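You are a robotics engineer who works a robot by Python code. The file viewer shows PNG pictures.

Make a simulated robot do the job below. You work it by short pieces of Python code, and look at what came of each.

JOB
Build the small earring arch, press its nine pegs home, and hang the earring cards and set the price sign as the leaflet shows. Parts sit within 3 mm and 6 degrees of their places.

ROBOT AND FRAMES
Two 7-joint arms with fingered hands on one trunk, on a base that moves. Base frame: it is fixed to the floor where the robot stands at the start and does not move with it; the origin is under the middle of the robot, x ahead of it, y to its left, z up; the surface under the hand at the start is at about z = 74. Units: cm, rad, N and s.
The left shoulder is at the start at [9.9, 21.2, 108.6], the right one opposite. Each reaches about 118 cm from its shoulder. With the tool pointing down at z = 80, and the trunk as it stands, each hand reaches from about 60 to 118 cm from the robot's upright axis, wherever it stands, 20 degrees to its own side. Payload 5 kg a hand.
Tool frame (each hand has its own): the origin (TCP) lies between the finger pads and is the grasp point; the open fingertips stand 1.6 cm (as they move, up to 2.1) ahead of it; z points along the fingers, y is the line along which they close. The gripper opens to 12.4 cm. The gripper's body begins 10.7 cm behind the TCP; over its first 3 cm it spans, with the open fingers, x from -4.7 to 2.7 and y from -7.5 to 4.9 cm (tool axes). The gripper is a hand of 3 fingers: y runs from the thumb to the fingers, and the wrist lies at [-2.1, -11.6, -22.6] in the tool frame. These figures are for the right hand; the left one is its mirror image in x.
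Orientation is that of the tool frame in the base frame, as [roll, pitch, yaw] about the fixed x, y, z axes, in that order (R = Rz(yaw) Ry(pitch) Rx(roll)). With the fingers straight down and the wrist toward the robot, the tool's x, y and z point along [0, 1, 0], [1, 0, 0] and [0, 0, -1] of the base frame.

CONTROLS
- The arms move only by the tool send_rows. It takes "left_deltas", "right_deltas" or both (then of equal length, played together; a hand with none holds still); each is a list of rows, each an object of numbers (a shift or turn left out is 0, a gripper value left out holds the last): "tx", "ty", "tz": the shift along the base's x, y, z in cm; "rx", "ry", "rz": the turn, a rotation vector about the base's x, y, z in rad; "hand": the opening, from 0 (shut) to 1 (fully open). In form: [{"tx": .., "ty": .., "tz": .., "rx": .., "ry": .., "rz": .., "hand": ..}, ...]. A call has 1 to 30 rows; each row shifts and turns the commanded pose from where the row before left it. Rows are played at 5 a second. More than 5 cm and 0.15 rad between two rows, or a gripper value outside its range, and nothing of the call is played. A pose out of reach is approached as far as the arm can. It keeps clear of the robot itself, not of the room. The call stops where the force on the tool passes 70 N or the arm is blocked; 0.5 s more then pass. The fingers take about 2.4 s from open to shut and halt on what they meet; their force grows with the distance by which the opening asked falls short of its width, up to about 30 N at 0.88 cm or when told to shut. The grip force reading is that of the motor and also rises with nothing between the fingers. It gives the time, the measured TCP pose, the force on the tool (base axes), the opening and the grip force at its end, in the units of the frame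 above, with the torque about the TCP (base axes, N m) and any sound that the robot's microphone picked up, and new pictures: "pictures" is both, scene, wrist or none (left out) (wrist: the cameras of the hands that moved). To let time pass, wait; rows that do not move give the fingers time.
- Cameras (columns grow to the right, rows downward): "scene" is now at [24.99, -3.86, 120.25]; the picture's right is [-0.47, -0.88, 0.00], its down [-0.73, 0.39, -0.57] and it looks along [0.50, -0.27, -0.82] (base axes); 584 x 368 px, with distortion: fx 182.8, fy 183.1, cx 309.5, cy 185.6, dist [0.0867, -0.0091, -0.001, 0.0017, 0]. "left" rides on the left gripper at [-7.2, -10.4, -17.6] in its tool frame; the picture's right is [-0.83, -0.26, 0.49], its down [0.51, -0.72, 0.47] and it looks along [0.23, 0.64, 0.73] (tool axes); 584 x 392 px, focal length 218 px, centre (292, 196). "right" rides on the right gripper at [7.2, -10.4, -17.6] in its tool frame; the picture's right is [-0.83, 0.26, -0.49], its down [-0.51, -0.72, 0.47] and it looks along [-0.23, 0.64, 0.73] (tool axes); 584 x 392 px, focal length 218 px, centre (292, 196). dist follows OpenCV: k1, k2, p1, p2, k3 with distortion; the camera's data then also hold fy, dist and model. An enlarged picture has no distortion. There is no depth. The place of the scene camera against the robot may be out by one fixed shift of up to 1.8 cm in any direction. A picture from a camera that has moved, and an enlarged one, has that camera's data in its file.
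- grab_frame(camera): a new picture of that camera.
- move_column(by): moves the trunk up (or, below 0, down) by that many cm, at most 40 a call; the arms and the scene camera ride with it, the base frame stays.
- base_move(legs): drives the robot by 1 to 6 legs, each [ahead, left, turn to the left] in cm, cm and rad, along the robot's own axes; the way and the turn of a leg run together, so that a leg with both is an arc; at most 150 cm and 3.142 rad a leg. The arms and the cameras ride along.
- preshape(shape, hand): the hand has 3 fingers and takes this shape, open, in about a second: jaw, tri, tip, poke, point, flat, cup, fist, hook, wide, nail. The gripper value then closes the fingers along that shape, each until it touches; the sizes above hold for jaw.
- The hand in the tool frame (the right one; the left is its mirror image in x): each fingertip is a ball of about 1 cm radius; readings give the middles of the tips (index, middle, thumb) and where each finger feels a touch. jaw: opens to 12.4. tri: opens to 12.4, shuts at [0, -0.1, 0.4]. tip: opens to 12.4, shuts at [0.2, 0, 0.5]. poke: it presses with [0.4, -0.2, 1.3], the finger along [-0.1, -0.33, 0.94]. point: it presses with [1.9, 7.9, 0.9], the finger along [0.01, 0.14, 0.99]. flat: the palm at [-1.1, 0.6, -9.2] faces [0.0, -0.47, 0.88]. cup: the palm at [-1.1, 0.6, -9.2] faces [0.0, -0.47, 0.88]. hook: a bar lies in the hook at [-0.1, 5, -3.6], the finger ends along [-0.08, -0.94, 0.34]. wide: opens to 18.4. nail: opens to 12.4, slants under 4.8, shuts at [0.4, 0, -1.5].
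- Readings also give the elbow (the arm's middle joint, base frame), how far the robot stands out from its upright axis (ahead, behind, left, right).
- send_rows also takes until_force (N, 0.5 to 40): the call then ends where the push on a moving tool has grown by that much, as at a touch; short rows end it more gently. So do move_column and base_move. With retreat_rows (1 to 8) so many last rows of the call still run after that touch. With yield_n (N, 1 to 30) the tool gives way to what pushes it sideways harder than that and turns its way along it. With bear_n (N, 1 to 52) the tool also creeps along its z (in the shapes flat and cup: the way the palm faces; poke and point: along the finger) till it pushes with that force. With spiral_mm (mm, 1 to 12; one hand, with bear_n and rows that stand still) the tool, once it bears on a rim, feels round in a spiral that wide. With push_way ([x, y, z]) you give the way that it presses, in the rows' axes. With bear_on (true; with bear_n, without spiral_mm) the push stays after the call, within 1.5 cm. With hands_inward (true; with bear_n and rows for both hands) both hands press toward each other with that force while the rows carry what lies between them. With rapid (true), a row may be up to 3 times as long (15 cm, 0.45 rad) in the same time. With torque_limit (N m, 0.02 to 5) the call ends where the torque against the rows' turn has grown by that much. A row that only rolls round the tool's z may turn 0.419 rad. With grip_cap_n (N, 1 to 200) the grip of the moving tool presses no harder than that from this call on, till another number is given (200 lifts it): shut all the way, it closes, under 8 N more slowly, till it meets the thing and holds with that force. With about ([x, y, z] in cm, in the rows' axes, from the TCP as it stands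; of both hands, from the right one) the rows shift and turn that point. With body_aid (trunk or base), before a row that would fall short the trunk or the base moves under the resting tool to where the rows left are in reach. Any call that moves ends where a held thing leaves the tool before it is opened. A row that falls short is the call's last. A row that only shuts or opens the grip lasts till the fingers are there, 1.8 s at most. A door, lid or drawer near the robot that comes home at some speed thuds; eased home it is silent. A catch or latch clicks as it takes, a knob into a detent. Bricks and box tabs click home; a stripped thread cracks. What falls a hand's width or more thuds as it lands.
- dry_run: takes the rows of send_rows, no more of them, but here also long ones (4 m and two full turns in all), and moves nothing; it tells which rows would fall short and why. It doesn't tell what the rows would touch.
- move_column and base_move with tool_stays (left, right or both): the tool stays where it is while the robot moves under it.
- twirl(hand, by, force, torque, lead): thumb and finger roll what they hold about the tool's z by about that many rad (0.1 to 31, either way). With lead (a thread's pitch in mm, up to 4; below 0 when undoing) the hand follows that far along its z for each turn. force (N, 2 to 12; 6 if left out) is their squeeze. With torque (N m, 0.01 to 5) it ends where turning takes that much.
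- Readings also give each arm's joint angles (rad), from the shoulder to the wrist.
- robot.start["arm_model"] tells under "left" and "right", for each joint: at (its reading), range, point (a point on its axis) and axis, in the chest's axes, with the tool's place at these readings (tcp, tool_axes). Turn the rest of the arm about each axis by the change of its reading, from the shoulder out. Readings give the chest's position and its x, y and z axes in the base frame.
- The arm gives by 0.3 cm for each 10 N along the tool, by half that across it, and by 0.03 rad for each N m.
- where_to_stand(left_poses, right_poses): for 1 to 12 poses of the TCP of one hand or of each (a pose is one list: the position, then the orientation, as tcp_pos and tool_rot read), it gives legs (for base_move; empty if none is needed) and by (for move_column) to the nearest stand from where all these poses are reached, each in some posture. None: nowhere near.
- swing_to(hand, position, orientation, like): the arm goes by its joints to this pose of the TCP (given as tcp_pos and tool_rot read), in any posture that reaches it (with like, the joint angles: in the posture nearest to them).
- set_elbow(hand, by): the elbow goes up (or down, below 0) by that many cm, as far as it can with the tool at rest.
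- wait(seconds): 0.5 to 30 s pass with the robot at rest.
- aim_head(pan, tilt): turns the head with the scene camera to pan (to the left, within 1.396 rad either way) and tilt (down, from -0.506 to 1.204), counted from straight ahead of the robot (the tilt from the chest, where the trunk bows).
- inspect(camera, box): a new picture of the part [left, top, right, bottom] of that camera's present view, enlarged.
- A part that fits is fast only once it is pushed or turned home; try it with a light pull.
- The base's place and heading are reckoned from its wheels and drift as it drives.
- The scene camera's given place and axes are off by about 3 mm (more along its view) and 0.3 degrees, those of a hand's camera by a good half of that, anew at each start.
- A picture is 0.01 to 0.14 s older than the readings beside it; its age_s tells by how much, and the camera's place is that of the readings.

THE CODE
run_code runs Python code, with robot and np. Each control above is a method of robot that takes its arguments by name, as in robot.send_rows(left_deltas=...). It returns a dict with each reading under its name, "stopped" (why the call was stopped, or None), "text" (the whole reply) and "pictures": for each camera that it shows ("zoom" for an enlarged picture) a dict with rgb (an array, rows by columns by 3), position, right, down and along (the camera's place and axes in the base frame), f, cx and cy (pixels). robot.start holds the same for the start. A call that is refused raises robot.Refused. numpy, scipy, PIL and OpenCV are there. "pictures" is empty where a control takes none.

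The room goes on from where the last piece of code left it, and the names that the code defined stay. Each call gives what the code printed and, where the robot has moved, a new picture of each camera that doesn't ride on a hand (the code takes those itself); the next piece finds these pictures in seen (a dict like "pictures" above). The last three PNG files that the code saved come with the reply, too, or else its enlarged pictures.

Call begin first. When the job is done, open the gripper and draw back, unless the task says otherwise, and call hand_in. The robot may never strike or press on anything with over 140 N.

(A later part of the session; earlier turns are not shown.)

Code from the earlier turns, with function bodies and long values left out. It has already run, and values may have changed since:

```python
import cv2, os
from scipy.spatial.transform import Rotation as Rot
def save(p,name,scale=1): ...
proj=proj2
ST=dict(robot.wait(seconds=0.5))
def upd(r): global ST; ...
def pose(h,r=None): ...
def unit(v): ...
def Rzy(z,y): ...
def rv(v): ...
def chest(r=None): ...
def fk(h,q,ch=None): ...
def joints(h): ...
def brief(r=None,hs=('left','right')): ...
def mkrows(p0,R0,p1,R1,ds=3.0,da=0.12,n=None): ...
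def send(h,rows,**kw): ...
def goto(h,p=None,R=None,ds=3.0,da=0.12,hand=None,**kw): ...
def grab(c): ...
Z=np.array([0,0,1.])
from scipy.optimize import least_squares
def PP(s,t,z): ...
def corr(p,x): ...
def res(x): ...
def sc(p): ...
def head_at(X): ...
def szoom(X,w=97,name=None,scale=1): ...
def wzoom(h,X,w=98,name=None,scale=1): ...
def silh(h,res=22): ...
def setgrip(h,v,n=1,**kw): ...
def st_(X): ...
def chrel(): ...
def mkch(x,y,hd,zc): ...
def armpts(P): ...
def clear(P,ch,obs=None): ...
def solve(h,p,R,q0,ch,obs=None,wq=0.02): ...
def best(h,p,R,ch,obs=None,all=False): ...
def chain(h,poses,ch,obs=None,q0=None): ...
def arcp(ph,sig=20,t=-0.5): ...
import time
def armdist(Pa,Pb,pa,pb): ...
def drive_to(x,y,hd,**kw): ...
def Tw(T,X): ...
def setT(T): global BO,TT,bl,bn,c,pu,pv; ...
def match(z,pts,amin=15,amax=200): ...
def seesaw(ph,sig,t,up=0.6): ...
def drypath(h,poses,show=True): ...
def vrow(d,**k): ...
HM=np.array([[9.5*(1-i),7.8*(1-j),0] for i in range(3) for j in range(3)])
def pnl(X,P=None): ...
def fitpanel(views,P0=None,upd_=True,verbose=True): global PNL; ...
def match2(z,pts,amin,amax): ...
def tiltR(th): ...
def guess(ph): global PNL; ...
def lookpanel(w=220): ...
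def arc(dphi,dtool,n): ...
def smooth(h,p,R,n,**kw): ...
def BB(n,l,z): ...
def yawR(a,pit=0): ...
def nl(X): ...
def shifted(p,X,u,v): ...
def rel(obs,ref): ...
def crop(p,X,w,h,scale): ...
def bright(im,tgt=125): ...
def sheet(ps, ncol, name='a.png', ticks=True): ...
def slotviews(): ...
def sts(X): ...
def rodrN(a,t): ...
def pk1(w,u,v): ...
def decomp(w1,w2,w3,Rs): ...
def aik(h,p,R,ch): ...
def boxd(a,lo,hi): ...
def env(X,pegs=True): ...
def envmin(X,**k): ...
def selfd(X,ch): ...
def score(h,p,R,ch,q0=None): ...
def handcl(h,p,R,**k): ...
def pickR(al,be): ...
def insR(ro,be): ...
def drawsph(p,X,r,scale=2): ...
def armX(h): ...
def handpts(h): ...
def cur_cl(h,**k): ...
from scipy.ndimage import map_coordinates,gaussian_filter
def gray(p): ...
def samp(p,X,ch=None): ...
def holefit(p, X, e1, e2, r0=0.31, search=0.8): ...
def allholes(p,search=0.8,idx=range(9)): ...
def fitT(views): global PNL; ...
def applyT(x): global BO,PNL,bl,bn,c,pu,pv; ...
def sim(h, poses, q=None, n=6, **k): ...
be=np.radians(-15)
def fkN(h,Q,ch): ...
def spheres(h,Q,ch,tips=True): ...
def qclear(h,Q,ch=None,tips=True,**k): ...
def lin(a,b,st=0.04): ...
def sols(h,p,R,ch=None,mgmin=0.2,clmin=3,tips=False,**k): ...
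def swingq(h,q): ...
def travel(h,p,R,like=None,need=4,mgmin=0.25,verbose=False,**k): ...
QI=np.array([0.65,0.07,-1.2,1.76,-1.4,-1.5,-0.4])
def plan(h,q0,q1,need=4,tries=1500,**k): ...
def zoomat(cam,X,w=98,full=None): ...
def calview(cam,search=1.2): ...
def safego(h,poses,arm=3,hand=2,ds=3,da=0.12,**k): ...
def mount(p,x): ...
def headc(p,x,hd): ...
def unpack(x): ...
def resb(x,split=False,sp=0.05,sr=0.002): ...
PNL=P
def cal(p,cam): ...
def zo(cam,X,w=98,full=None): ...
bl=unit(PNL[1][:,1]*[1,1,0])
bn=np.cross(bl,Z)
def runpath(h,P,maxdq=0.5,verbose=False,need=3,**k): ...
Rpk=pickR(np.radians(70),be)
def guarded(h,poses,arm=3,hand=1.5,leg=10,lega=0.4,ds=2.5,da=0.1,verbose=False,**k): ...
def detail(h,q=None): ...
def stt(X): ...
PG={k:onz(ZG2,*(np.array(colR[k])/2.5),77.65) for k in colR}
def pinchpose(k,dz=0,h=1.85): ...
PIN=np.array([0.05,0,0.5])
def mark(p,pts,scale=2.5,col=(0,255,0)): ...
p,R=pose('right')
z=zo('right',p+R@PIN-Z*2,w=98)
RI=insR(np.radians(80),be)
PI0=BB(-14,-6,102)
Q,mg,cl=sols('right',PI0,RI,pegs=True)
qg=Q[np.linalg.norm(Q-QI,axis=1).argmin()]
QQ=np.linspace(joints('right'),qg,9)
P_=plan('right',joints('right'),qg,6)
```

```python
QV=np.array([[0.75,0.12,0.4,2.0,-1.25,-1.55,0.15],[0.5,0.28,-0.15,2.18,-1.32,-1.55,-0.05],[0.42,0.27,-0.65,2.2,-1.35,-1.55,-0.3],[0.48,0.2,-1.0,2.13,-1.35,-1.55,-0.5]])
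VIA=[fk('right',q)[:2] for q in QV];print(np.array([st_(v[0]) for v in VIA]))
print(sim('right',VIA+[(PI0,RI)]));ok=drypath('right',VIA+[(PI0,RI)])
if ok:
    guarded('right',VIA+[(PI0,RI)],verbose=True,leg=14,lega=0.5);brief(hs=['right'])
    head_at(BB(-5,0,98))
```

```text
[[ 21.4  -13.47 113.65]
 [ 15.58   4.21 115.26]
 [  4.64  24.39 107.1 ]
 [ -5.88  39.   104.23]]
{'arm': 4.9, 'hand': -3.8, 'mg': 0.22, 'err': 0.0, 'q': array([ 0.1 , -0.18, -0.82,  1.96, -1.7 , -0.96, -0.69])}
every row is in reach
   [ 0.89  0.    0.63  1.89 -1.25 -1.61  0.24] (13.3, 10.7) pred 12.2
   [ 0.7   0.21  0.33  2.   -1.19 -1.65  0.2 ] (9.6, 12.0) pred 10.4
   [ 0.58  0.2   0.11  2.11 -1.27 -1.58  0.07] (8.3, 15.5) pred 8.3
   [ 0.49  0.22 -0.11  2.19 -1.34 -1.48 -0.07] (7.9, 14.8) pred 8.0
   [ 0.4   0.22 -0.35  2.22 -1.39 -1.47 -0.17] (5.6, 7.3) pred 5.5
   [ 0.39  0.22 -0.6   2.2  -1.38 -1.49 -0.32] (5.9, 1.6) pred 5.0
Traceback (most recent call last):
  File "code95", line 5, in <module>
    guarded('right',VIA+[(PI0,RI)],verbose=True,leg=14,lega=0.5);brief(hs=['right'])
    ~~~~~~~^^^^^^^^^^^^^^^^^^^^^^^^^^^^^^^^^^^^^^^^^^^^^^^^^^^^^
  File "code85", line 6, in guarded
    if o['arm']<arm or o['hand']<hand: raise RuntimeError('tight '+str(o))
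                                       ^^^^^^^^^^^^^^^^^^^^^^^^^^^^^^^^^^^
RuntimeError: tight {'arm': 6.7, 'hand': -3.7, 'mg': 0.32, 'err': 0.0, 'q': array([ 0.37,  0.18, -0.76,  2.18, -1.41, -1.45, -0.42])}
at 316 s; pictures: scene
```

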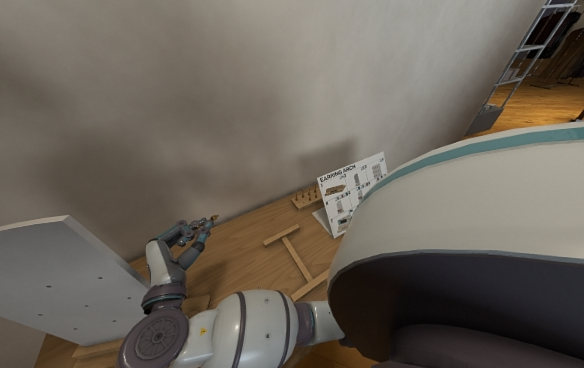

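```python
p,R=pose('right');print(nl(p),np.round(R.T@bn,2),np.round(R.T@bl,2));detail('right')
Rm_=rv(0.5*Rot.from_matrix(RI@R.T).as_rotvec())@R
for path in([(BB(-2,-26,105),R),(BB(-12,-20,103),Rm_),(PI0,RI)],[(BB(0,-27,105),R),(BB(-11,-22,102),RI),(PI0,RI)]):
    print(sim('right',path));drypath('right',path)
```

```text
[ 12.94 -21.88 107.14] [0.08 0.46 0.88] [ 0.25  0.85 -0.46]
{'table': (6.7, 1), 'panel': (1.7, 12), 'top': (1.7, 12)}
{'arm': 6.9, 'hand': 1.2, 'mg': 0.26, 'err': 0.0, 'q': array([ 0.36,  0.01, -1.04,  1.97, -1.49, -1.3 , -0.71])}
every row is in reach
{'arm': 6.9, 'hand': 1.7, 'mg': 0.23, 'err': 0.0, 'q': array([ 0.36,  0.01, -1.04,  1.97, -1.49, -1.3 , -0.71])}
every row is in reach
at 316 s; pictures: scene
```

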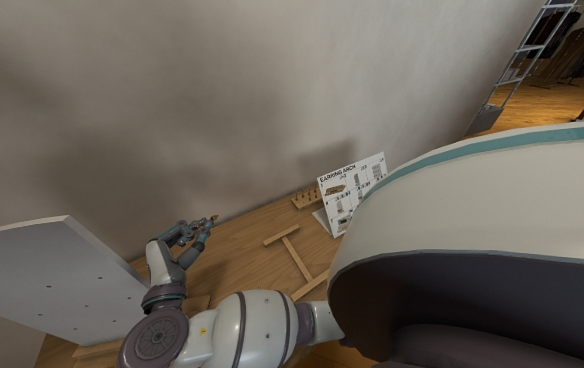

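```python
path=[(p-bl*8-bn*1,R),(BB(-1,-30,104),Rm_),(BB(-11,-24,102),RI),(PI0,RI)]
o=sim('right',path);print(o)
if drypath('right',path) and o['hand']>1.7:
    guarded('right',path,verbose=True);brief(hs=['right'])
    head_at(BB(-5,0,98))
```

```text
{'arm': 6.9, 'hand': 2.9, 'mg': 0.12, 'err': 0.0, 'q': array([ 0.33, -0.  , -1.01,  1.97, -1.51, -1.27, -0.71])}
every row is in reach
   [ 0.24  0.33 -0.59  2.36 -1.39 -1.51 -0.3 ] (8.8, 8.8) pred 7.1
   [ 0.16  0.35 -0.74  2.39 -1.49 -1.48 -0.36] (10.5, 8.6) pred 9.3
   [ 0.1   0.37 -0.88  2.39 -1.58 -1.44 -0.43] (12.4, 10.1) pred 11.2
   [ 0.1   0.35 -0.98  2.35 -1.61 -1.39 -0.53] (12.9, 9.6) pred 12.5
   [ 0.11  0.31 -1.07  2.31 -1.59 -1.32 -0.67] (13.1, 10.8) pred 13.0
   [ 0.23  0.14 -1.04  2.15 -1.54 -1.29 -0.71] (11.2, 9.3) pred 11.3
   [ 0.34 -0.01 -1.02  1.97 -1.51 -1.27 -0.71] (10.5, 11.0) pred 10.3
R p [ 43.62  22.05 102.17] rot [-0.596, 1.264, -1.159] F [-0.7, 0.9, 0.7] M [0.03, -0.01, 0.04] op 0.0 gf 15.1
  t 323.7 stopped None | right_touch: [[0.1, 0.33, 0.42], -, [-0.03, -0.14, 0.43]]
at 325 s; pictures: scene
```

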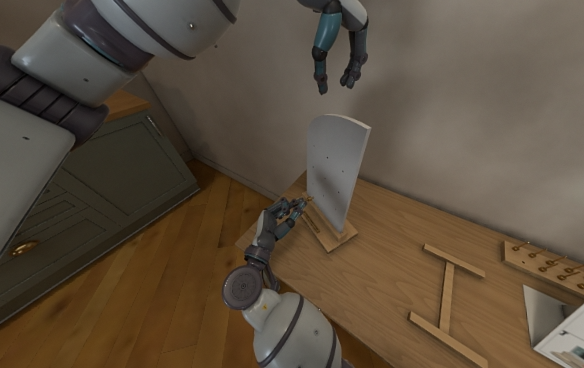

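```python
RT=Rzy(-PNL[1][:,0],-PNL[1][:,2]);GT=pnl([19.3,-0.5,-0.6])
goto('left',GT+PNL[1][:,0]*10,RT);goto('left',GT,RT,ds=0.8,until_force=4);brief(hs=['left'])
send('left',[{'hand':0.2},{},{}]);send('left',[{'hand':0.0},{},{},{}],grip_cap_n=200);brief(hs=['left']);print(ST['left_fingertips'])
def anchor(cam,idx=range(9),search=0.8,nmax=9,verbose=False):
    # camera pose against the panel from its holes; returns a correction for zooms of this same view
    full=grab(cam);obs=[]
    for i in idx:
        uv=proj(cal(full,cam),pnl(HM[i]))[0]
        if not(12<uv[0]<572 and 12<uv[1]<full['rgb'].shape[0]-12): continue
        if any(i==o[1] for o in obs): continue
        z=zo(cam,pnl(HM[i]),full=full)
        for j,o in allholes(z,search,[j for j in idx if not any(j==o[1] for o in obs)]).items(): obs.append((z,j,o[0]))
    if len(obs)<2: return None
    def f(x): return np.concatenate([np.concatenate([(proj(mount(z,x),pnl(HM[i]))[0]-uv)*np.linalg.norm(pnl(HM[i])-z['position'])/z['f'] for z,i,uv in obs])/0.008,x[:3]/0.15,x[3:]/0.005])
    s=least_squares(f,np.zeros(6),loss='soft_l1',x_scale='jac')
    if verbose: print(cam,[o[1] for o in obs],np.round(s.x,3).tolist(),'rms',round(float(np.std(s.fun[:-6])*0.008),4))
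    return s.x,full
for cam in('left','scene','right'): anchor(cam,verbose=True)
```

```text
L p [ 59.3   18.27 119.17] rot [-3.118, 0.001, 0.991] F [0.1, -0.2, 0.3] M [0.01, -0.06, -0.01] op 4.89 gf 0.0
  t 331.2 stopped None | right_touch: [[0.07, 0.3, 0.58], -, [0.09, -0.16, 0.5]]
L p [ 59.32  18.31 119.11] rot [-3.121, 0.001, 0.992] F [0.1, 0.6, 0.3] M [-0.09, -0.03, 0.1] op 0.43 gf 30.0
  t 335.4 stopped None | left_mean force: [0.15, 0.04, 0.36] | left_touch: [[-0.93, 0.38, 0.48], [1.56, 0.35, 0.42], [0.1, -0.73, 0.25]] | right_mean force: [-0.08, -0.06, -0.12] | right_touch: [[0.05, 0.34, 0.5], -, [0.07, -0.11, 0.4]]
[[-0.98, 0.95, 0.46], [1.48, 1.16, 0.37], [0.0, -1.51, 0.33]]
left [0, 3, 1, 4, 7, 2, 5, 6, 8] [0.043, -0.131, -0.095, 0.001, -0.001, 0.001] rms 0.0064
scene [0, 1, 2, 3, 4, 5, 6, 7, 8] [-0.063, -0.054, 0.073, -0.001, 0.001, 0.0] rms 0.0057
right [1, 2, 3, 4, 5, 6, 7, 8] [0.003, 0.024, -0.009, -0.001, -0.0, -0.002] rms 0.0015
at 335 s; pictures: scene, 647_zoom.png, 648_zoom.png, 649_zoom.png
```

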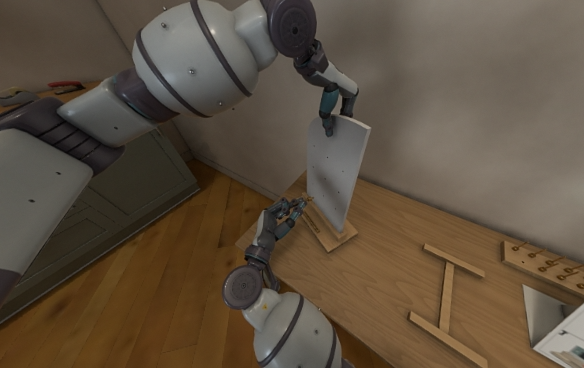

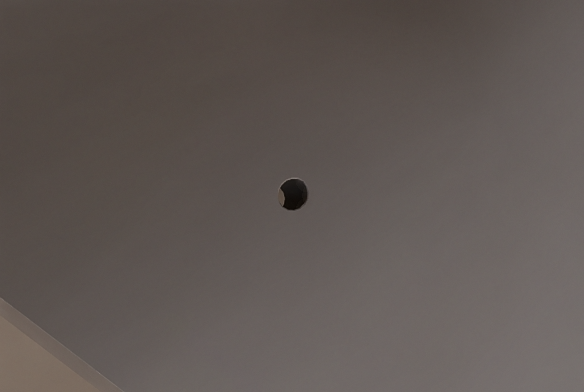

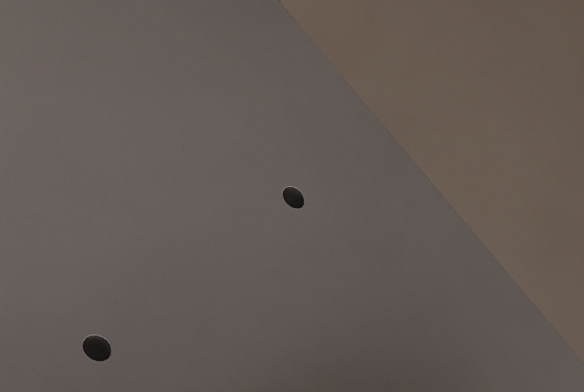

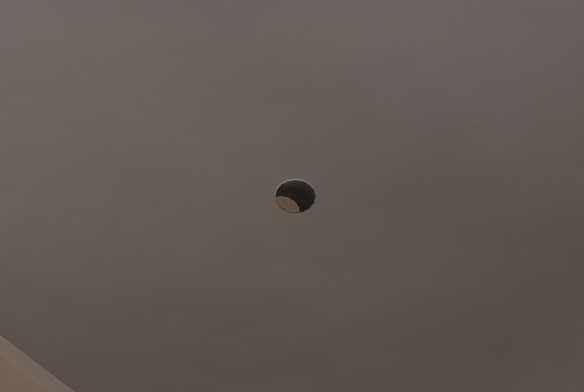

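```python
AX0=np.array([np.sin(np.radians(15)),0,np.cos(np.radians(15))]);PEGT=dict(a=AX0.copy(),b=np.array([0.05,0.08,0.45])+AX0*3.15)  # b: collar's seat face centre
def inspose(i,gap,ro,pt=None):
    # seat face of the collar 'gap' before hole i
    pt=pt or PEGT;n_=-PNL[1][:,2];y=-PNL[1][:,0]*np.cos(ro)+PNL[1][:,1]*np.sin(ro)
    R=Rzy(n_,y)@Rzy(pt['a'],[0,1,0]).T
    return pnl(HM[i])-n_*gap-R@pt['b'],R
ro=np.radians(62)
path=[inspose(8,7,ro),inspose(8,2.6,ro)];o=sim('right',path,pegs=False);print(o);detail('right',o['q'])
guarded('right',path,pegs=False,verbose=True);brief(hs=['right'])
def pegviews(X,cams=('right','left','scene')):
    V_={}
    for cam in cams:
        o=anchor(cam,verbose=False)
        if o is None: print('no anchor',cam);continue
        V_[cam]=mount(zo(cam,X,full=o[1]),o[0])
    return V_
def cropcm(p,X,cm,px=480):
    d=np.linalg.norm(X-p['position']);w=cm/d*p['f'];return crop(p,X,w,w,px/w+1e-6)
X=pnl(HM[8]+[0,0,2.0]);V3=pegviews(X)
SV=sheet([cropcm(v,X,6.5) for v in V3.values()],3)
```

```text
{'arm': 8.0, 'hand': 7.2, 'mg': 0.41, 'err': 0.0, 'q': array([ 0.29,  0.12, -0.9 ,  1.92, -1.28, -1.23, -0.84])}
{'table': (8.0, 3), 'panel': (3.5, 13), 'top': (8.7, 13), 'base': (7.2, 13)}
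   [ 0.3   0.04 -0.99  1.94 -1.43 -1.27 -0.77] (10.6, 13.3) pred 10.6
   [ 0.27  0.07 -0.96  1.9  -1.33 -1.27 -0.84] (9.6, 9.3) pred 9.7
   [ 0.29  0.12 -0.9   1.93 -1.27 -1.23 -0.85] (8.2, 7.4) pred 8.0
R p [48.75 16.32 90.73] rot [-1.161, 1.031, -1.677] F [0.4, 0.1, -0.9] M [0.01, 0.0, -0.01] op 0.0 gf 6.7
  t 338.4 stopped None | left_touch: [[-0.96, 0.5, 0.44], [1.52, 0.33, 0.37], [-0.07, -0.73, 0.4]] | right_touch: [[0.17, 0.32, 0.52], -, [-0.01, -0.11, 0.3]]
at 338 s; pictures: scene, a.png
```

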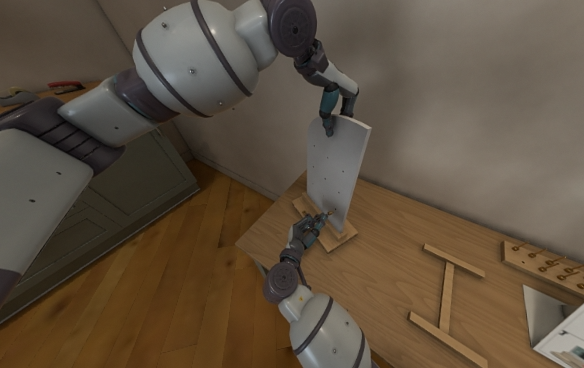

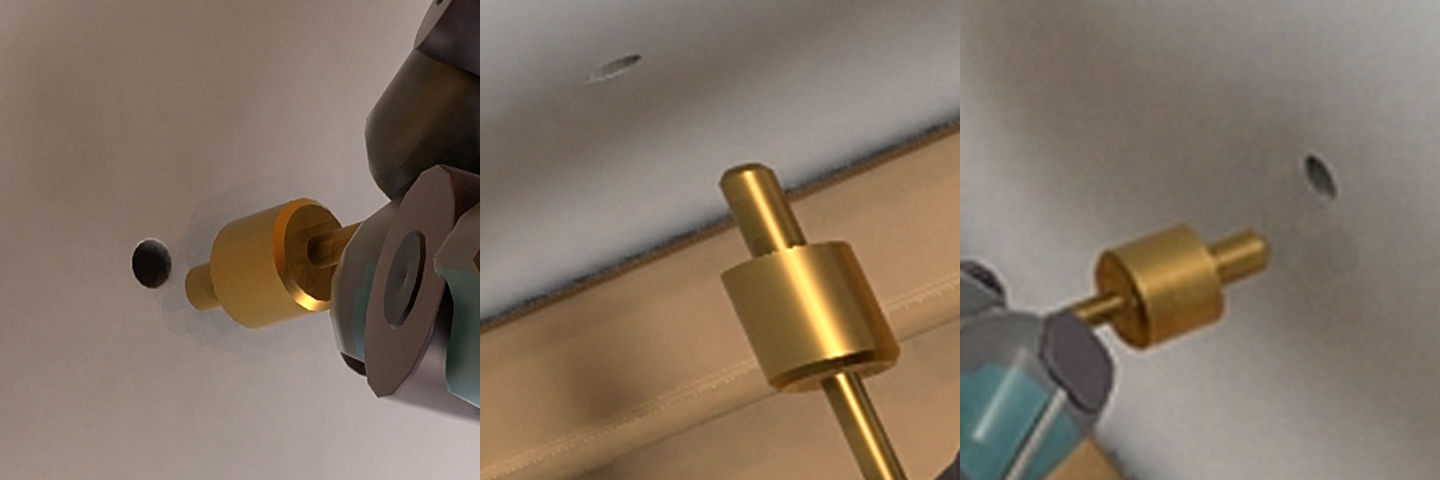

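```python
upd(robot.wait(seconds=0.5));brief()
DIM=dict(Ls=1.15,rs=0.3,rc=0.7,Hc=1.3,rr=0.2)
def brass(p):
    if '_b' not in p:
        im=gaussian_filter(np.asarray(p['rgb']).astype(np.float32),(0.6,0.6,0));p['_b']=(im[...,0]*0.5+im[...,1]*0.5-im[...,2])/(im[...,0]*0.5+im[...,1]*0.5+8)
    return p['_b']
TH=np.linspace(0,2*np.pi,40,endpoint=False)
def pegparts(b,a,D,rodlen=1.2):
    e1=unit(np.cross(a,[0.1,0.2,1]));e2=np.cross(a,e1);C=np.outer(np.cos(TH),e1)+np.outer(np.sin(TH),e2)
    prof=[[(D['Ls'],D['rs']-0.08),(D['Ls']-0.1,D['rs']),(0,D['rs'])],[(0,D['rc']),(-D['Hc']+0.1,D['rc']),(-D['Hc'],D['rc']-0.1)],[(-D['Hc'],D['rr']),(-D['Hc']-rodlen,D['rr'])]]
    return [np.vstack([b+a*u+C*r for u,r in pr]) for pr in prof]
def pegsil(p,b,a,D,occ=(),step=2.5,rodlen=1.2,clip=None):
    parts=pegparts(b,a,D,rodlen);hull=[];out=[]
    for X in parts:
        uv=proj(p,X);idx=cv2.convexHull(uv.astype(np.float32),returnPoints=False)[:,0];hull.append((idx,uv[idx]))
    for k,(idx,H_) in enumerate(hull):
        cen=H_.mean(0)
        for j in range(len(idx)):
            A,B=H_[j],H_[(j+1)%len(idx)];L=np.linalg.norm(B-A)
            if L<1e-3: continue
            n_=np.array([B[1]-A[1],A[0]-B[0]])/L
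            if n_@(A-cen)<0: n_=-n_
            m=max(1,int(round(L/step)))
            for t in (np.arange(m)+0.5)/m:
                u=A+(B-A)*t;i0,i1=idx[j],idx[(j+1)%len(idx)]
                if k==2 and i0>=40 and i1>=40: continue
                if any(cv2.pointPolygonTest(hull[o][1].astype(np.float32),(float(u[0]),float(u[1])),True)>-1.5 for o in range(3) if o!=k): continue
                X=parts[k][i0]*(1-t)+parts[k][i1]*t
                if clip is not None and (X-clip[0])@clip[1]<0.02: continue
                d=unit(X-p['position'])
                if any(np.linalg.norm(np.cross(cc-p['position'],d))<rr for cc,rr in occ): continue
                out.append((k,i0,i1,t,u,n_))
    return out
def fingerocc(h='right'):
    p,R=pose(h);F=np.array(ST[h+'_fingertips'])
    return [(p+R@F[0],1.05),(p+R@F[2],1.25),(p+R@(F[2]+[0,-0.9,-1.9]),1.6),(p+R@(F[0]+[0,1,-1.4]),1.4)]
def fitpeg(V_,b,a,D=None,freedim=False,occ=None,ranges=(0.3,0.15,0.08,0.06),coarse=True,rodlen=1.2,clip=None,prior=None):
    D=dict(D or DIM);occ=fingerocc() if occ is None else occ;views=list(V_.values())
    if coarse:
        pts=np.array([b+a*u for u in(0.9,0.6,0.3,-0.3,-0.6,-0.9)]);e1=unit(np.cross(a,Z));e2=np.cross(a,e1)
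        ring=np.vstack([b+a*u+r*(np.cos(t)*e1+np.sin(t)*e2) for u,r in((-0.1,0.6),(-1.1,0.6),(1.0,0.2)) for t in np.arange(6)*np.pi/3]+[pts])
        g=np.arange(-0.9,0.91,0.1);O=np.array(np.meshgrid(g,g,g)).reshape(3,-1).T
        sc_=sum(np.nan_to_num(np.clip(samp(v,O[:,None]+ring[None],brass(v)),0,0.7)).mean(1) for v in views)-0.02*np.linalg.norm(O,axis=1)
        b=b+O[sc_.argmax()]
    for rg in ranges:
        ob=[]
        for v in views:
            S_=pegsil(v,b,a,D,occ,rodlen=rodlen,clip=clip);k_=np.linalg.norm(b-v['position'])/v['f']
            if not S_: continue
            U_=np.array([s[4] for s in S_]);N_=np.array([s[5] for s in S_]);o=np.arange(-rg/k_-1,rg/k_+1.01,0.25)
            Pp=U_[:,None]+N_[:,None]*o[None,:,None]-0.5
            pr=map_coordinates(brass(v),[Pp[...,1],Pp[...,0]],order=1,mode='nearest');g=-np.gradient(gaussian_filter(pr,(0,2)),axis=1)*4
            j=g.argmax(1);st=g[np.arange(len(j)),j];ok=(st>0.03)&(j>0)&(j<len(o)-1)
            ob.append((v,[s for s,k in zip(S_,ok) if k],(U_+N_*o[j][:,None])[ok],N_[ok],k_))
        e1=unit(np.cross(a,Z));e2=np.cross(a,e1)
        def mk(x):
            D2=dict(D)
            if freedim:
                for i,k in enumerate(D): D2[k]=D[k]+x[5+i]
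            return b+x[:3],unit(a+e1*x[3]+e2*x[4]),D2
        def f(x):
            b2,a2,D2=mk(x);Rr=rv(np.cross(a,a2));parts=[(X-b)@Rr.T+b2 for X in pegparts(b,a,D2,rodlen)];r=[]
            for v,S_,T_,N_,k_ in ob:
                if not S_: continue
                X=np.array([parts[s[0]][s[1]]*(1-s[3])+parts[s[0]][s[2]]*s[3] for s in S_]);r.append(((proj(v,X)-T_)*N_).sum(1)*k_)
            return np.concatenate(r+[x[3:5]*0.02]+([x[5:]*0.05] if freedim else []))
        s=least_squares(f,np.zeros(10 if freedim else 5),loss='cauchy',f_scale=max(rg/5,0.015));b,a,D=mk(s.x)
    return b,a,D,float(np.median(np.abs(s.fun))),[len(o[1]) for o in ob]
def drawpeg(V_,b,a,D,X,cm=5,name='a.png',hole=None):
    ps=[]
    for v in V_.values():
        q=cropcm(v,X,cm);im=bright(q['rgb']).copy()
        for s in pegsil(q,b,a,D,step=7): cv2.circle(im,(int(s[4][0]),int(s[4][1])),1,(0,255,0),-1)
        if hole is not None:
            for u in proj(q,pnl(HM[hole]+0.32*np.stack([np.cos(TH[::2]),np.sin(TH[::2]),0*TH[::2]],1))): cv2.circle(im,(int(u[0]),int(u[1])),1,(255,0,0),-1)
        ps.append(im)
    save(np.hstack(ps),name)
def inpanel(b,a,i,D=None):
    D=D or DIM;tip=PNL[1].T@(b+a*D['Ls']-pnl(HM[i]));aa=PNL[1].T@a
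    return tip,np.degrees(aa[:2])
p,R=pose('right');t0=time.time()
b_,a_,D_,e_,n_=fitpeg(V3,p+R@PEGT['b'],R@PEGT['a'],freedim=True);print(D_,e_,n_,inpanel(b_,a_,8,D_),time.time()-t0);print(R.T@(b_-p),R.T@a_)
drawpeg(V3,b_,a_,D_,X,6.5,hole=8)
```

```text
L p [ 59.32  18.27 119.09] rot [-3.123, -0.001, 0.988] F [1.1, 1.7, 0.8] M [0.03, -0.07, 0.1] op 0.41 gf 30.2
R p [48.77 16.34 90.78] rot [-1.161, 1.031, -1.677] F [-0.6, -0.6, 1.0] M [0.02, 0.01, -0.03] op 0.0 gf 6.1
  t 338.9 stopped None | left_mean force: [1.15, 1.63, 0.97] | left_touch: [[-1.06, 0.39, 0.51], [1.46, 0.42, 0.34], [-0.11, -0.81, 0.44]] | right_mean force: [-0.35, 0.09, -0.35] | right_touch: [[0.13, 0.27, 0.52], -, [0.02, -0.09, 0.36]]
{'Ls': np.float64(0.9800929664811194), 'rs': np.float64(0.28408970412843154), 'rc': np.float64(0.6822296161825349), 'Hc': np.float64(1.191963796853671), 'rr': np.float64(-0.024229520742492357)} 0.008109385164901504 [113, 153, 77] (array([ 0.27, -0.61,  1.52]), array([-0.64, -7.19])) 1.7233107089996338
[ 1.02 -0.31  3.67] [ 0.32 -0.11  0.94]
at 339 s; pictures: scene, a.png
```

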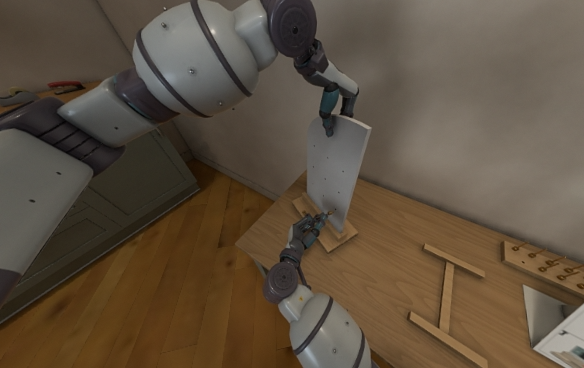

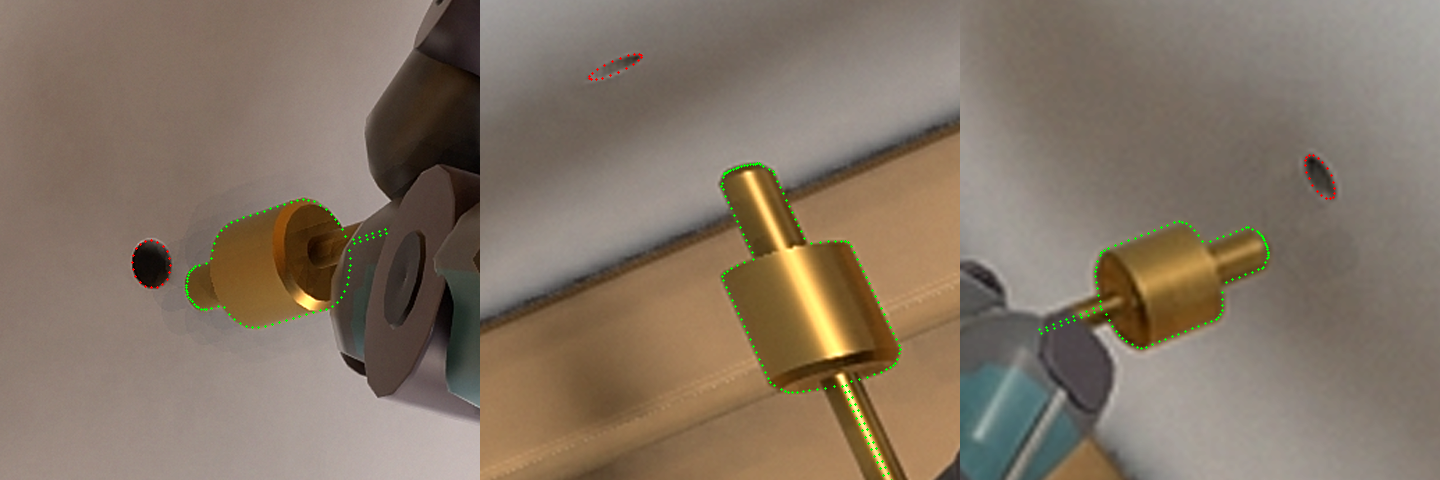

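```python
DIM=dict(Ls=0.99,rs=0.287,rc=0.685,Hc=1.195,rr=0.19)
def measure(i,coarse=False,draw=True,cams=('right','left','scene'),name='a.png'):
    global PEGT,V3
    p,R=pose('right');b0=p+R@PEGT['b'];a0=R@PEGT['a'];X=b0+a0*0.3;V3=pegviews(X,cams)
    b,a,D,e,n=fitpeg(V3,b0,a0,coarse=coarse,clip=(PNL[0],PNL[1][:,2]));tip,ang=inpanel(b,a,i)
    PEGT=dict(a=R.T@a,b=R.T@(b-p))
    print(f'  tip up {tip[0]:.3f} left {tip[1]:.3f} gap {tip[2]:.3f} tilt {np.round(ang,1)} res {e:.3f} n {n} in tool',PEGT['b'],PEGT['a'])
    if draw: drawpeg(V3,b,a,D,X,5,name=name,hole=i)
    return b,a,tip,ang,e
def correct(i,b,a,gap,rot=True,n=None):
    n_=-PNL[1][:,2];p,R=pose('right');w=np.cross(a,n_) if rot else np.zeros(3);w=w*(np.arcsin(min(1,np.linalg.norm(w)))/max(np.linalg.norm(w),1e-9))
    tip=b+a*DIM['Ls'];p1=pnl(HM[i])-n_*gap+rv(w)@(p-tip)
    rows=mkrows(p,R,p1,rv(w)@R,ds=0.5,da=0.04,n=n)
    return send('right',rows+[{},{}])
b,a,tip,ang,e=measure(8,coarse=True,draw=False)
correct(8,b,a,0.45);brief(hs=['right'])
b,a,tip,ang,e=measure(8)
```

```text
tip up 0.318 left -0.600 gap 1.510 tilt [-0.6 -7.6] res 0.006 n [110, 151, 74] in tool [ 0.97 -0.31  3.68] [ 0.32 -0.11  0.94]
R p [49.52 15.86 90.47] rot [-1.129, 1.034, -1.517] F [-0.3, 0.8, -0.1] M [0.01, 0.02, -0.03] op 0.0 gf 7.0
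  t 340.2 stopped None | left_mean force: [0.99, 1.98, 0.83] | left_touch: [[-0.98, 0.4, 0.47], [1.49, 0.44, 0.35], [-0.1, -0.79, 0.37]] | right_mean force: [-0.47, -0.1, -0.5] | right_touch: [[0.16, 0.31, 0.43], -, [-0.04, -0.14, 0.41]]
  tip up 0.051 left 0.053 gap 0.523 tilt [-0.5  0.4] res 0.007 n [112, 147, 72] in tool [ 1.02 -0.31  3.74] [ 0.33 -0.1   0.94]
at 340 s; pictures: scene, a.png
```

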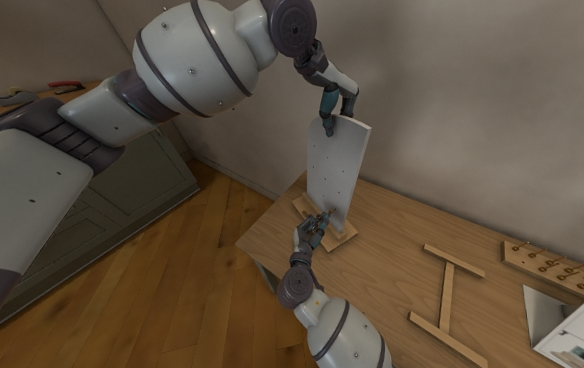

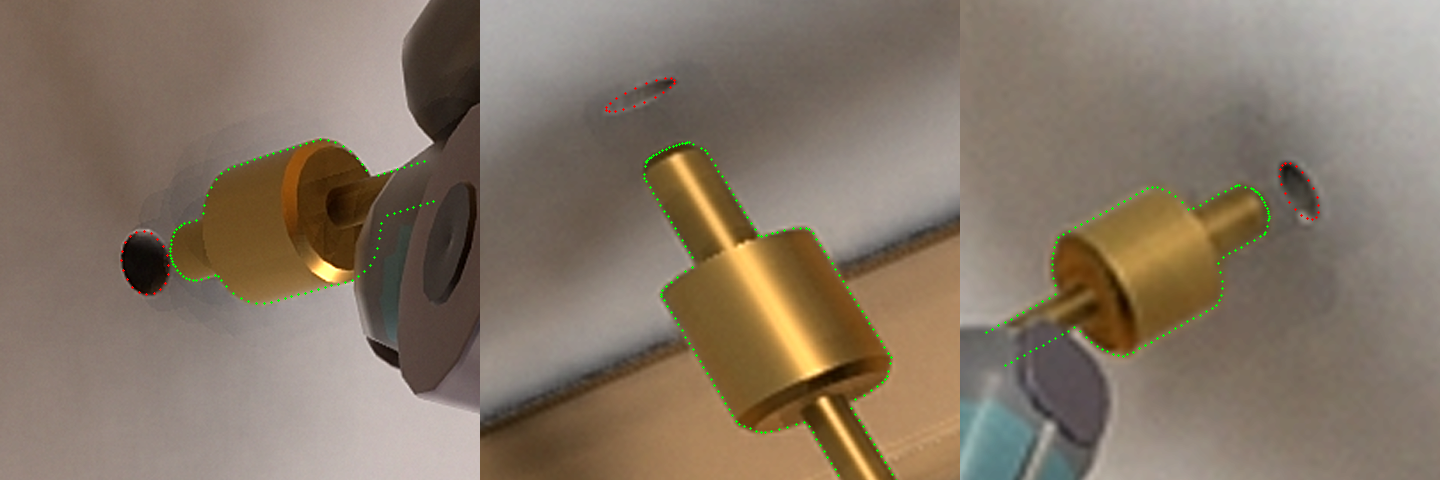

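```python
correct(8,b,a,0.15,rot=False);b,a,tip,ang,e=measure(8,draw=False)
if np.hypot(*tip[:2])>0.035:
    correct(8,b,a,0.12,rot=False);b,a,tip,ang,e=measure(8,draw=False)
nn=-PNL[1][:,2]
if np.hypot(*tip[:2])<0.06:
    send('right',[vrow(nn*0.06)]*12,until_force=4);brief()
    b,a,tip,ang,e=measure(8)
```

```text
tip up -0.027 left -0.121 gap 0.126 tilt [-0.4  0.1] res 0.011 n [113, 146, 72] in tool [ 1.08 -0.38  3.6 ] [ 0.33 -0.11  0.94]
  tip up -0.021 left 0.051 gap 0.158 tilt [-0.6  0.2] res 0.009 n [116, 146, 72] in tool [ 1.14 -0.43  3.63] [ 0.33 -0.1   0.94]
L p [ 59.22  18.28 119.17] rot [-3.122, 0.0, 0.986] F [0.3, -1.2, -0.5] M [-0.03, 0.0, 0.03] op 0.36 gf 30.5
R p [50.78 15.21 90.39] rot [-1.129, 1.034, -1.517] F [-1.5, -1.1, -1.1] M [0.0, 0.02, 0.02] op 0.0 gf 6.5
  t 344.5 stopped None | left_touch: [[-0.72, 0.44, 0.57], [1.59, 0.38, 0.5], [-0.02, -0.74, 0.3]]
  tip up 0.120 left 0.558 gap -0.825 tilt [-2.2  9.9] res 0.027 n [43, 29, 23] in tool [ 0.8  -0.21  3.78] [0.28 0.06 0.96]
at 345 s; pictures: scene, a.png
```

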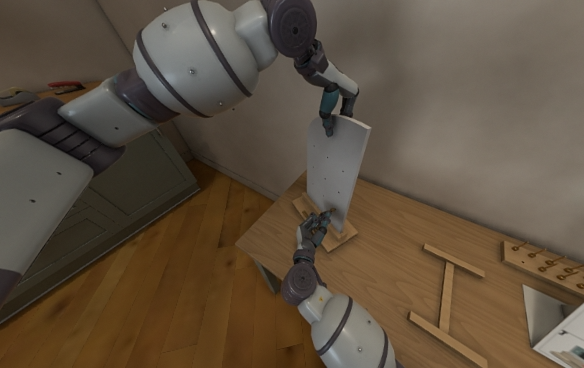

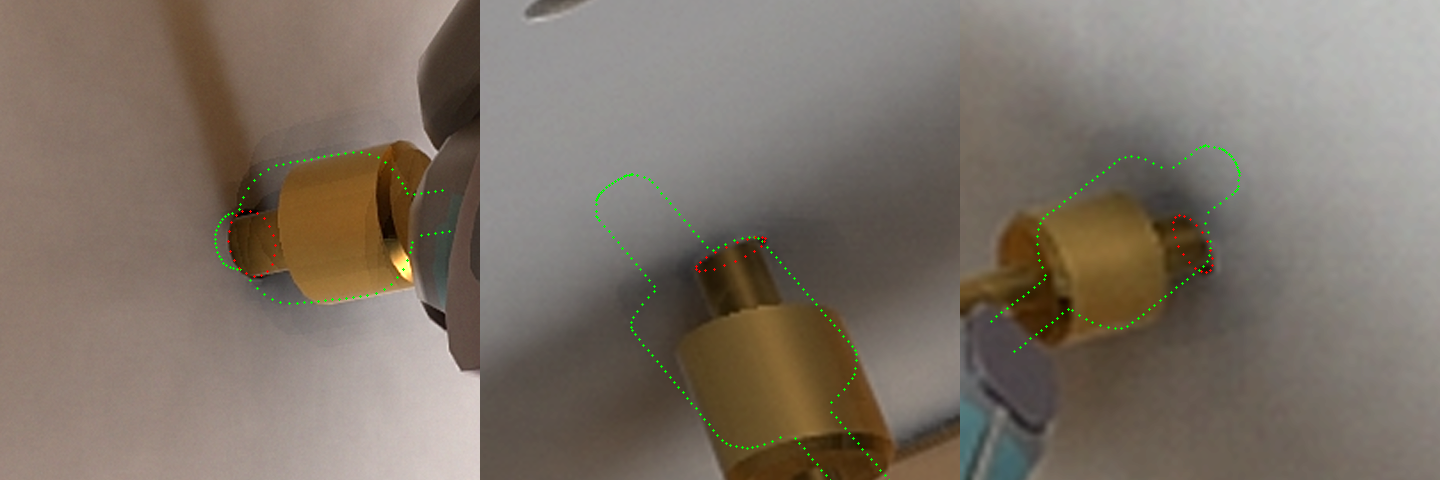

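```python
def measure_in(i,draw=True,V_=None,name='a.png',cams=('right','left','scene')):
    # peg with its tip in the hole: search depth and tilt first
    global PEGT,V3
    Hh=pnl(HM[i]);nn=-PNL[1][:,2];X=Hh-nn*1.0
    if V_ is None: V3=pegviews(X,cams)
    cands=[];t=np.arange(8)*np.pi/4
    for d in np.arange(0,1.05,0.1):
        for au in np.radians(np.arange(-24,25,4)):
            for al in np.radians(np.arange(-24,25,4)):
                a=unit(nn+PNL[1][:,0]*au+PNL[1][:,1]*al);b=Hh+a*(d-DIM['Ls']);e1=unit(np.cross(a,Z));e2=np.cross(a,e1);C=np.outer(np.cos(t),e1)+np.outer(np.sin(t),e2)
                cands.append((b,a,np.vstack([b+a*u+C*0.62 for u in(-0.05,-0.6,-1.1)]+[b-a*np.array([1.4,1.6,1.8,2.0])[:,None]])))
    Pp=np.array([c_[2] for c_ in cands]);sc_=sum(np.nan_to_num(np.clip(samp(v,Pp,brass(v)),0,0.65)).mean(1) for v in V3.values())
    b,a,_=cands[sc_.argmax()]
    b,a,D,e,n=fitpeg(V3,b,a,coarse=False,ranges=(0.2,0.12,0.08,0.06),clip=(PNL[0],PNL[1][:,2]));tip,ang=inpanel(b,a,i)
    p,R=pose('right');PEGT=dict(a=R.T@a,b=R.T@(b-p))
    print(f'  IN tip up {tip[0]:.3f} left {tip[1]:.3f} depth {-tip[2]:.3f} tilt {np.round(ang,1)} res {e:.3f} n {n} in tool',PEGT['b'],PEGT['a'])
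    if draw: drawpeg(V3,b,a,D,Hh-nn*1.5,6,name=name,hole=i)
    return b,a,tip,ang,e
b,a,tip,ang,e=measure_in(8,V_=V3)
upd(robot.wait(seconds=0.6));brief();print(ST['right_fingertips'])
```

```text
IN tip up -0.004 left -0.025 depth 0.266 tilt [-8.2 -9.9] res 0.009 n [76, 97, 51] in tool [ 0.74 -0.36  3.2 ] [ 0.51 -0.19  0.84]
L p [ 59.21  18.29 119.17] rot [-3.122, 0.0, 0.986] F [-0.2, -0.5, 0.7] M [-0.02, -0.05, 0.04] op 0.36 gf 30.7
R p [50.78 15.21 90.4 ] rot [-1.129, 1.034, -1.517] F [-1.5, -1.2, -0.8] M [0.01, 0.02, 0.0] op 0.05 gf 5.9
  t 345.1 stopped None | left_mean force: [0.04, -0.68, 0.45] | left_touch: [[-0.64, 0.43, 0.46], [1.61, 0.4, 0.48], [0.03, -0.87, 0.3]] | right_mean force: [-1.16, 0.14, -0.43]
[[0.35, 0.67, 0.33], [-1.31, -0.27, -6.95], [0.03, -0.66, 0.21]]
at 345 s; pictures: scene, a.png
```

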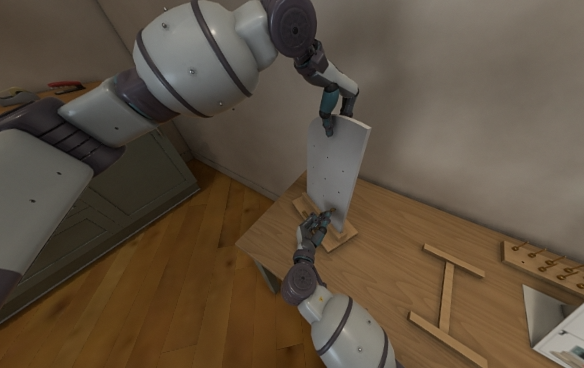

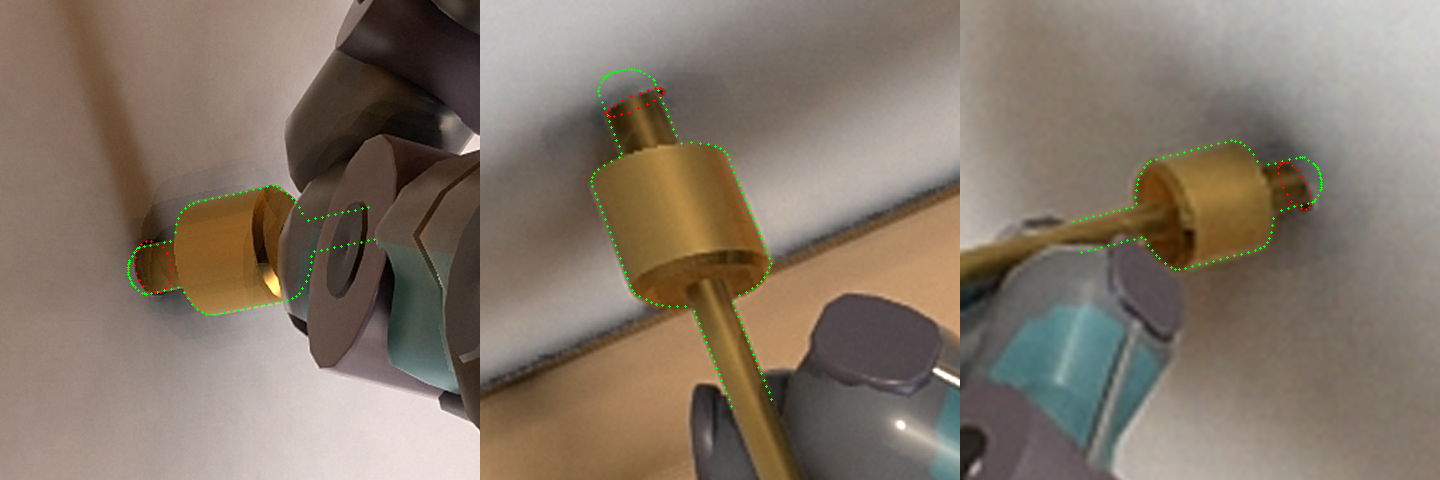

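```python
p,R=pose('right');print('groove opens toward (up,left,out)',PNL[1].T@(R@[-1,0,0]))
def straighten(i,b,a,u=-3.45,frac=1.0,adv=0.0):
    nn=-PNL[1][:,2];tip=b+a*DIM['Ls'];X=b+a*u;L=np.linalg.norm(tip-X);d=(tip-nn*L-X)*frac+nn*adv
    n=max(2,int(np.linalg.norm(d)/0.06));return send('right',[vrow(d/n)]*n+[{},{}])
straighten(8,b,a,frac=0.55,adv=0.1);brief(hs=['right'])
b,a,tip,ang,e=measure_in(8)
```

```text
groove opens toward (up,left,out) [0.85 0.41 0.32]
R p [50.61 15.02 90.07] rot [-1.129, 1.034, -1.517] F [0.3, -0.4, 0.4] M [0.02, 0.02, 0.03] op 0.03 gf 14.0
  t 347.8 stopped None | left_mean force: [0.87, 1.57, 1.02] | left_touch: [[-0.97, 0.41, 0.42], [1.61, 0.48, 0.46], [-0.03, -0.75, 0.37]] | right_mean force: [-0.41, -0.19, -0.11]
  IN tip up -0.005 left -0.002 depth 0.213 tilt [-3.2 -8. ] res 0.009 n [65, 96, 50] in tool [ 0.43 -0.25  3.28] [ 0.42 -0.21  0.88]
at 348 s; pictures: scene, a.png
```

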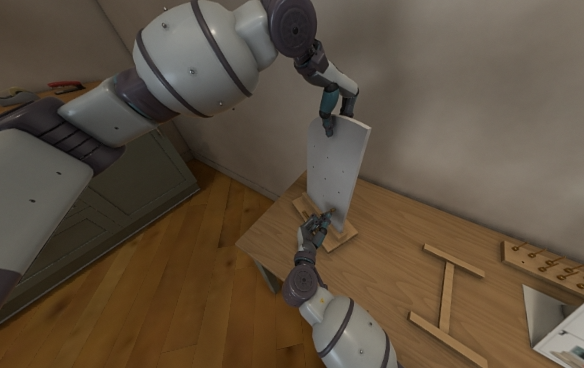

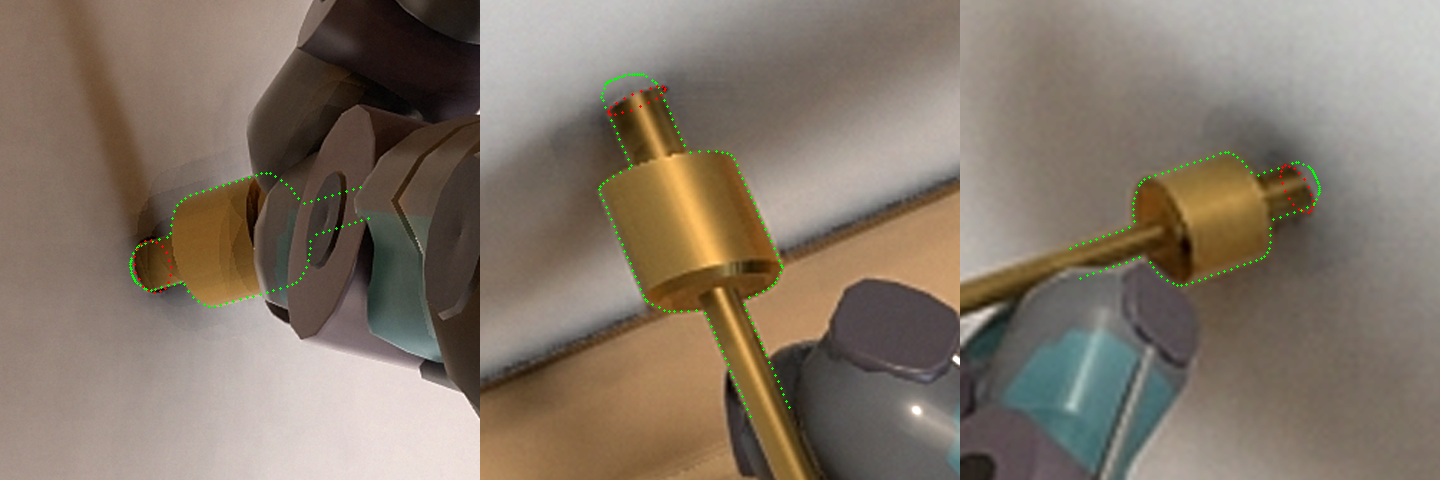

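```python
straighten(8,b,a,frac=0.8,adv=0.3);brief(hs=['right'])
b,a,tip,ang,e=measure_in(8);print(ST['right_fingertips'])
```

```text
R p [50.48 14.36 89.97] rot [-1.129, 1.034, -1.517] F [-0.8, -0.2, -0.3] M [0.03, -0.01, 0.01] op 0.03 gf 15.4
  t 350.2 stopped None | left_mean force: [1.04, 1.4, 0.51] | left_touch: [[-1.02, 0.37, 0.42], [1.58, 0.38, 0.41], [0.01, -0.87, 0.47]] | right_mean force: [-0.25, 0.12, -0.11]
  IN tip up 0.028 left -0.001 depth 0.143 tilt [ 3.8 -1.6] res 0.011 n [42, 101, 51] in tool [0.11 0.24 3.09] [ 0.28 -0.17  0.95]
[[0.52, 0.52, 0.46], [-1.32, -0.2, -7.08], [-0.15, -0.4, 0.23]]
at 350 s; pictures: scene, a.png
```

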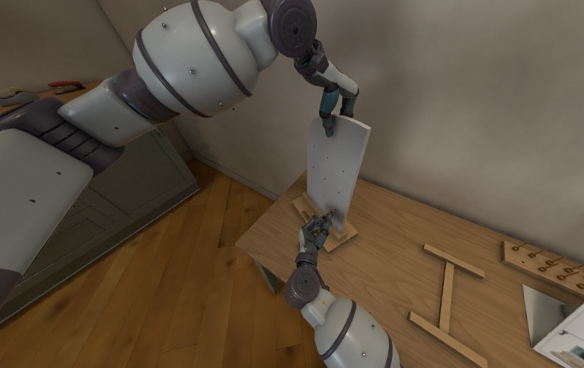

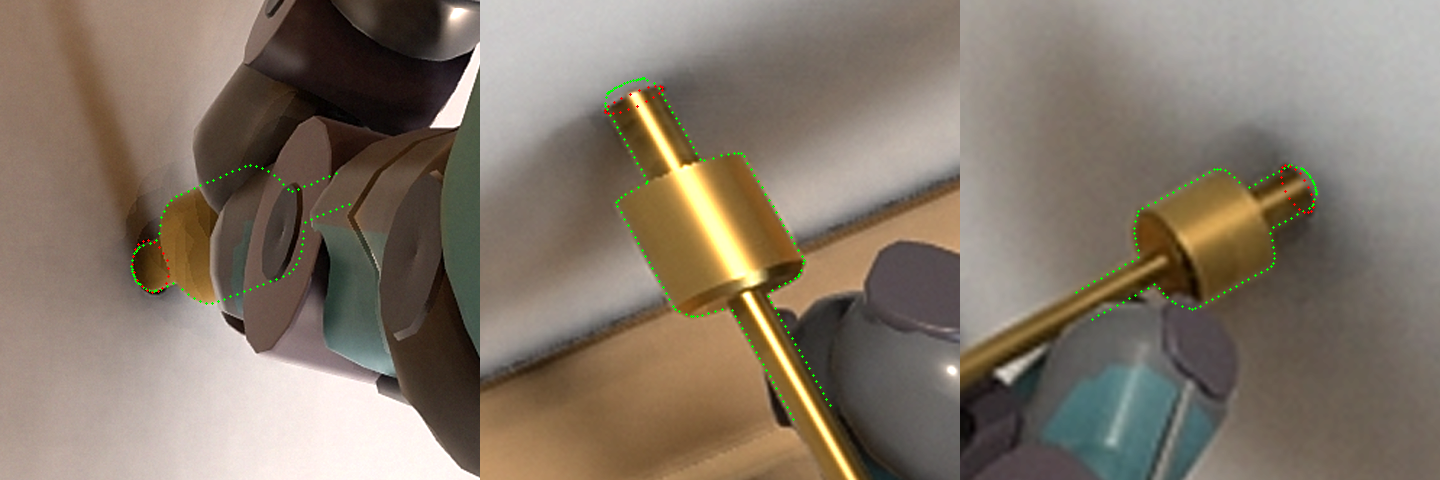

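```python
X=b-a*3.5
ps=[cropcm(zo('left',X),X,11,720),cropcm(zo('scene',X),X,13,720)]
SV=sheet(ps,2)
p,R=pose('right');print('rod tip in tool',R.T@(b-a*5.95-p),'up in tool',R.T@Z)
```

```text
rod tip in tool [-1.54  1.23 -2.54] up in tool [-0.86 -0.46  0.22]
at 350 s; pictures: a.png
```

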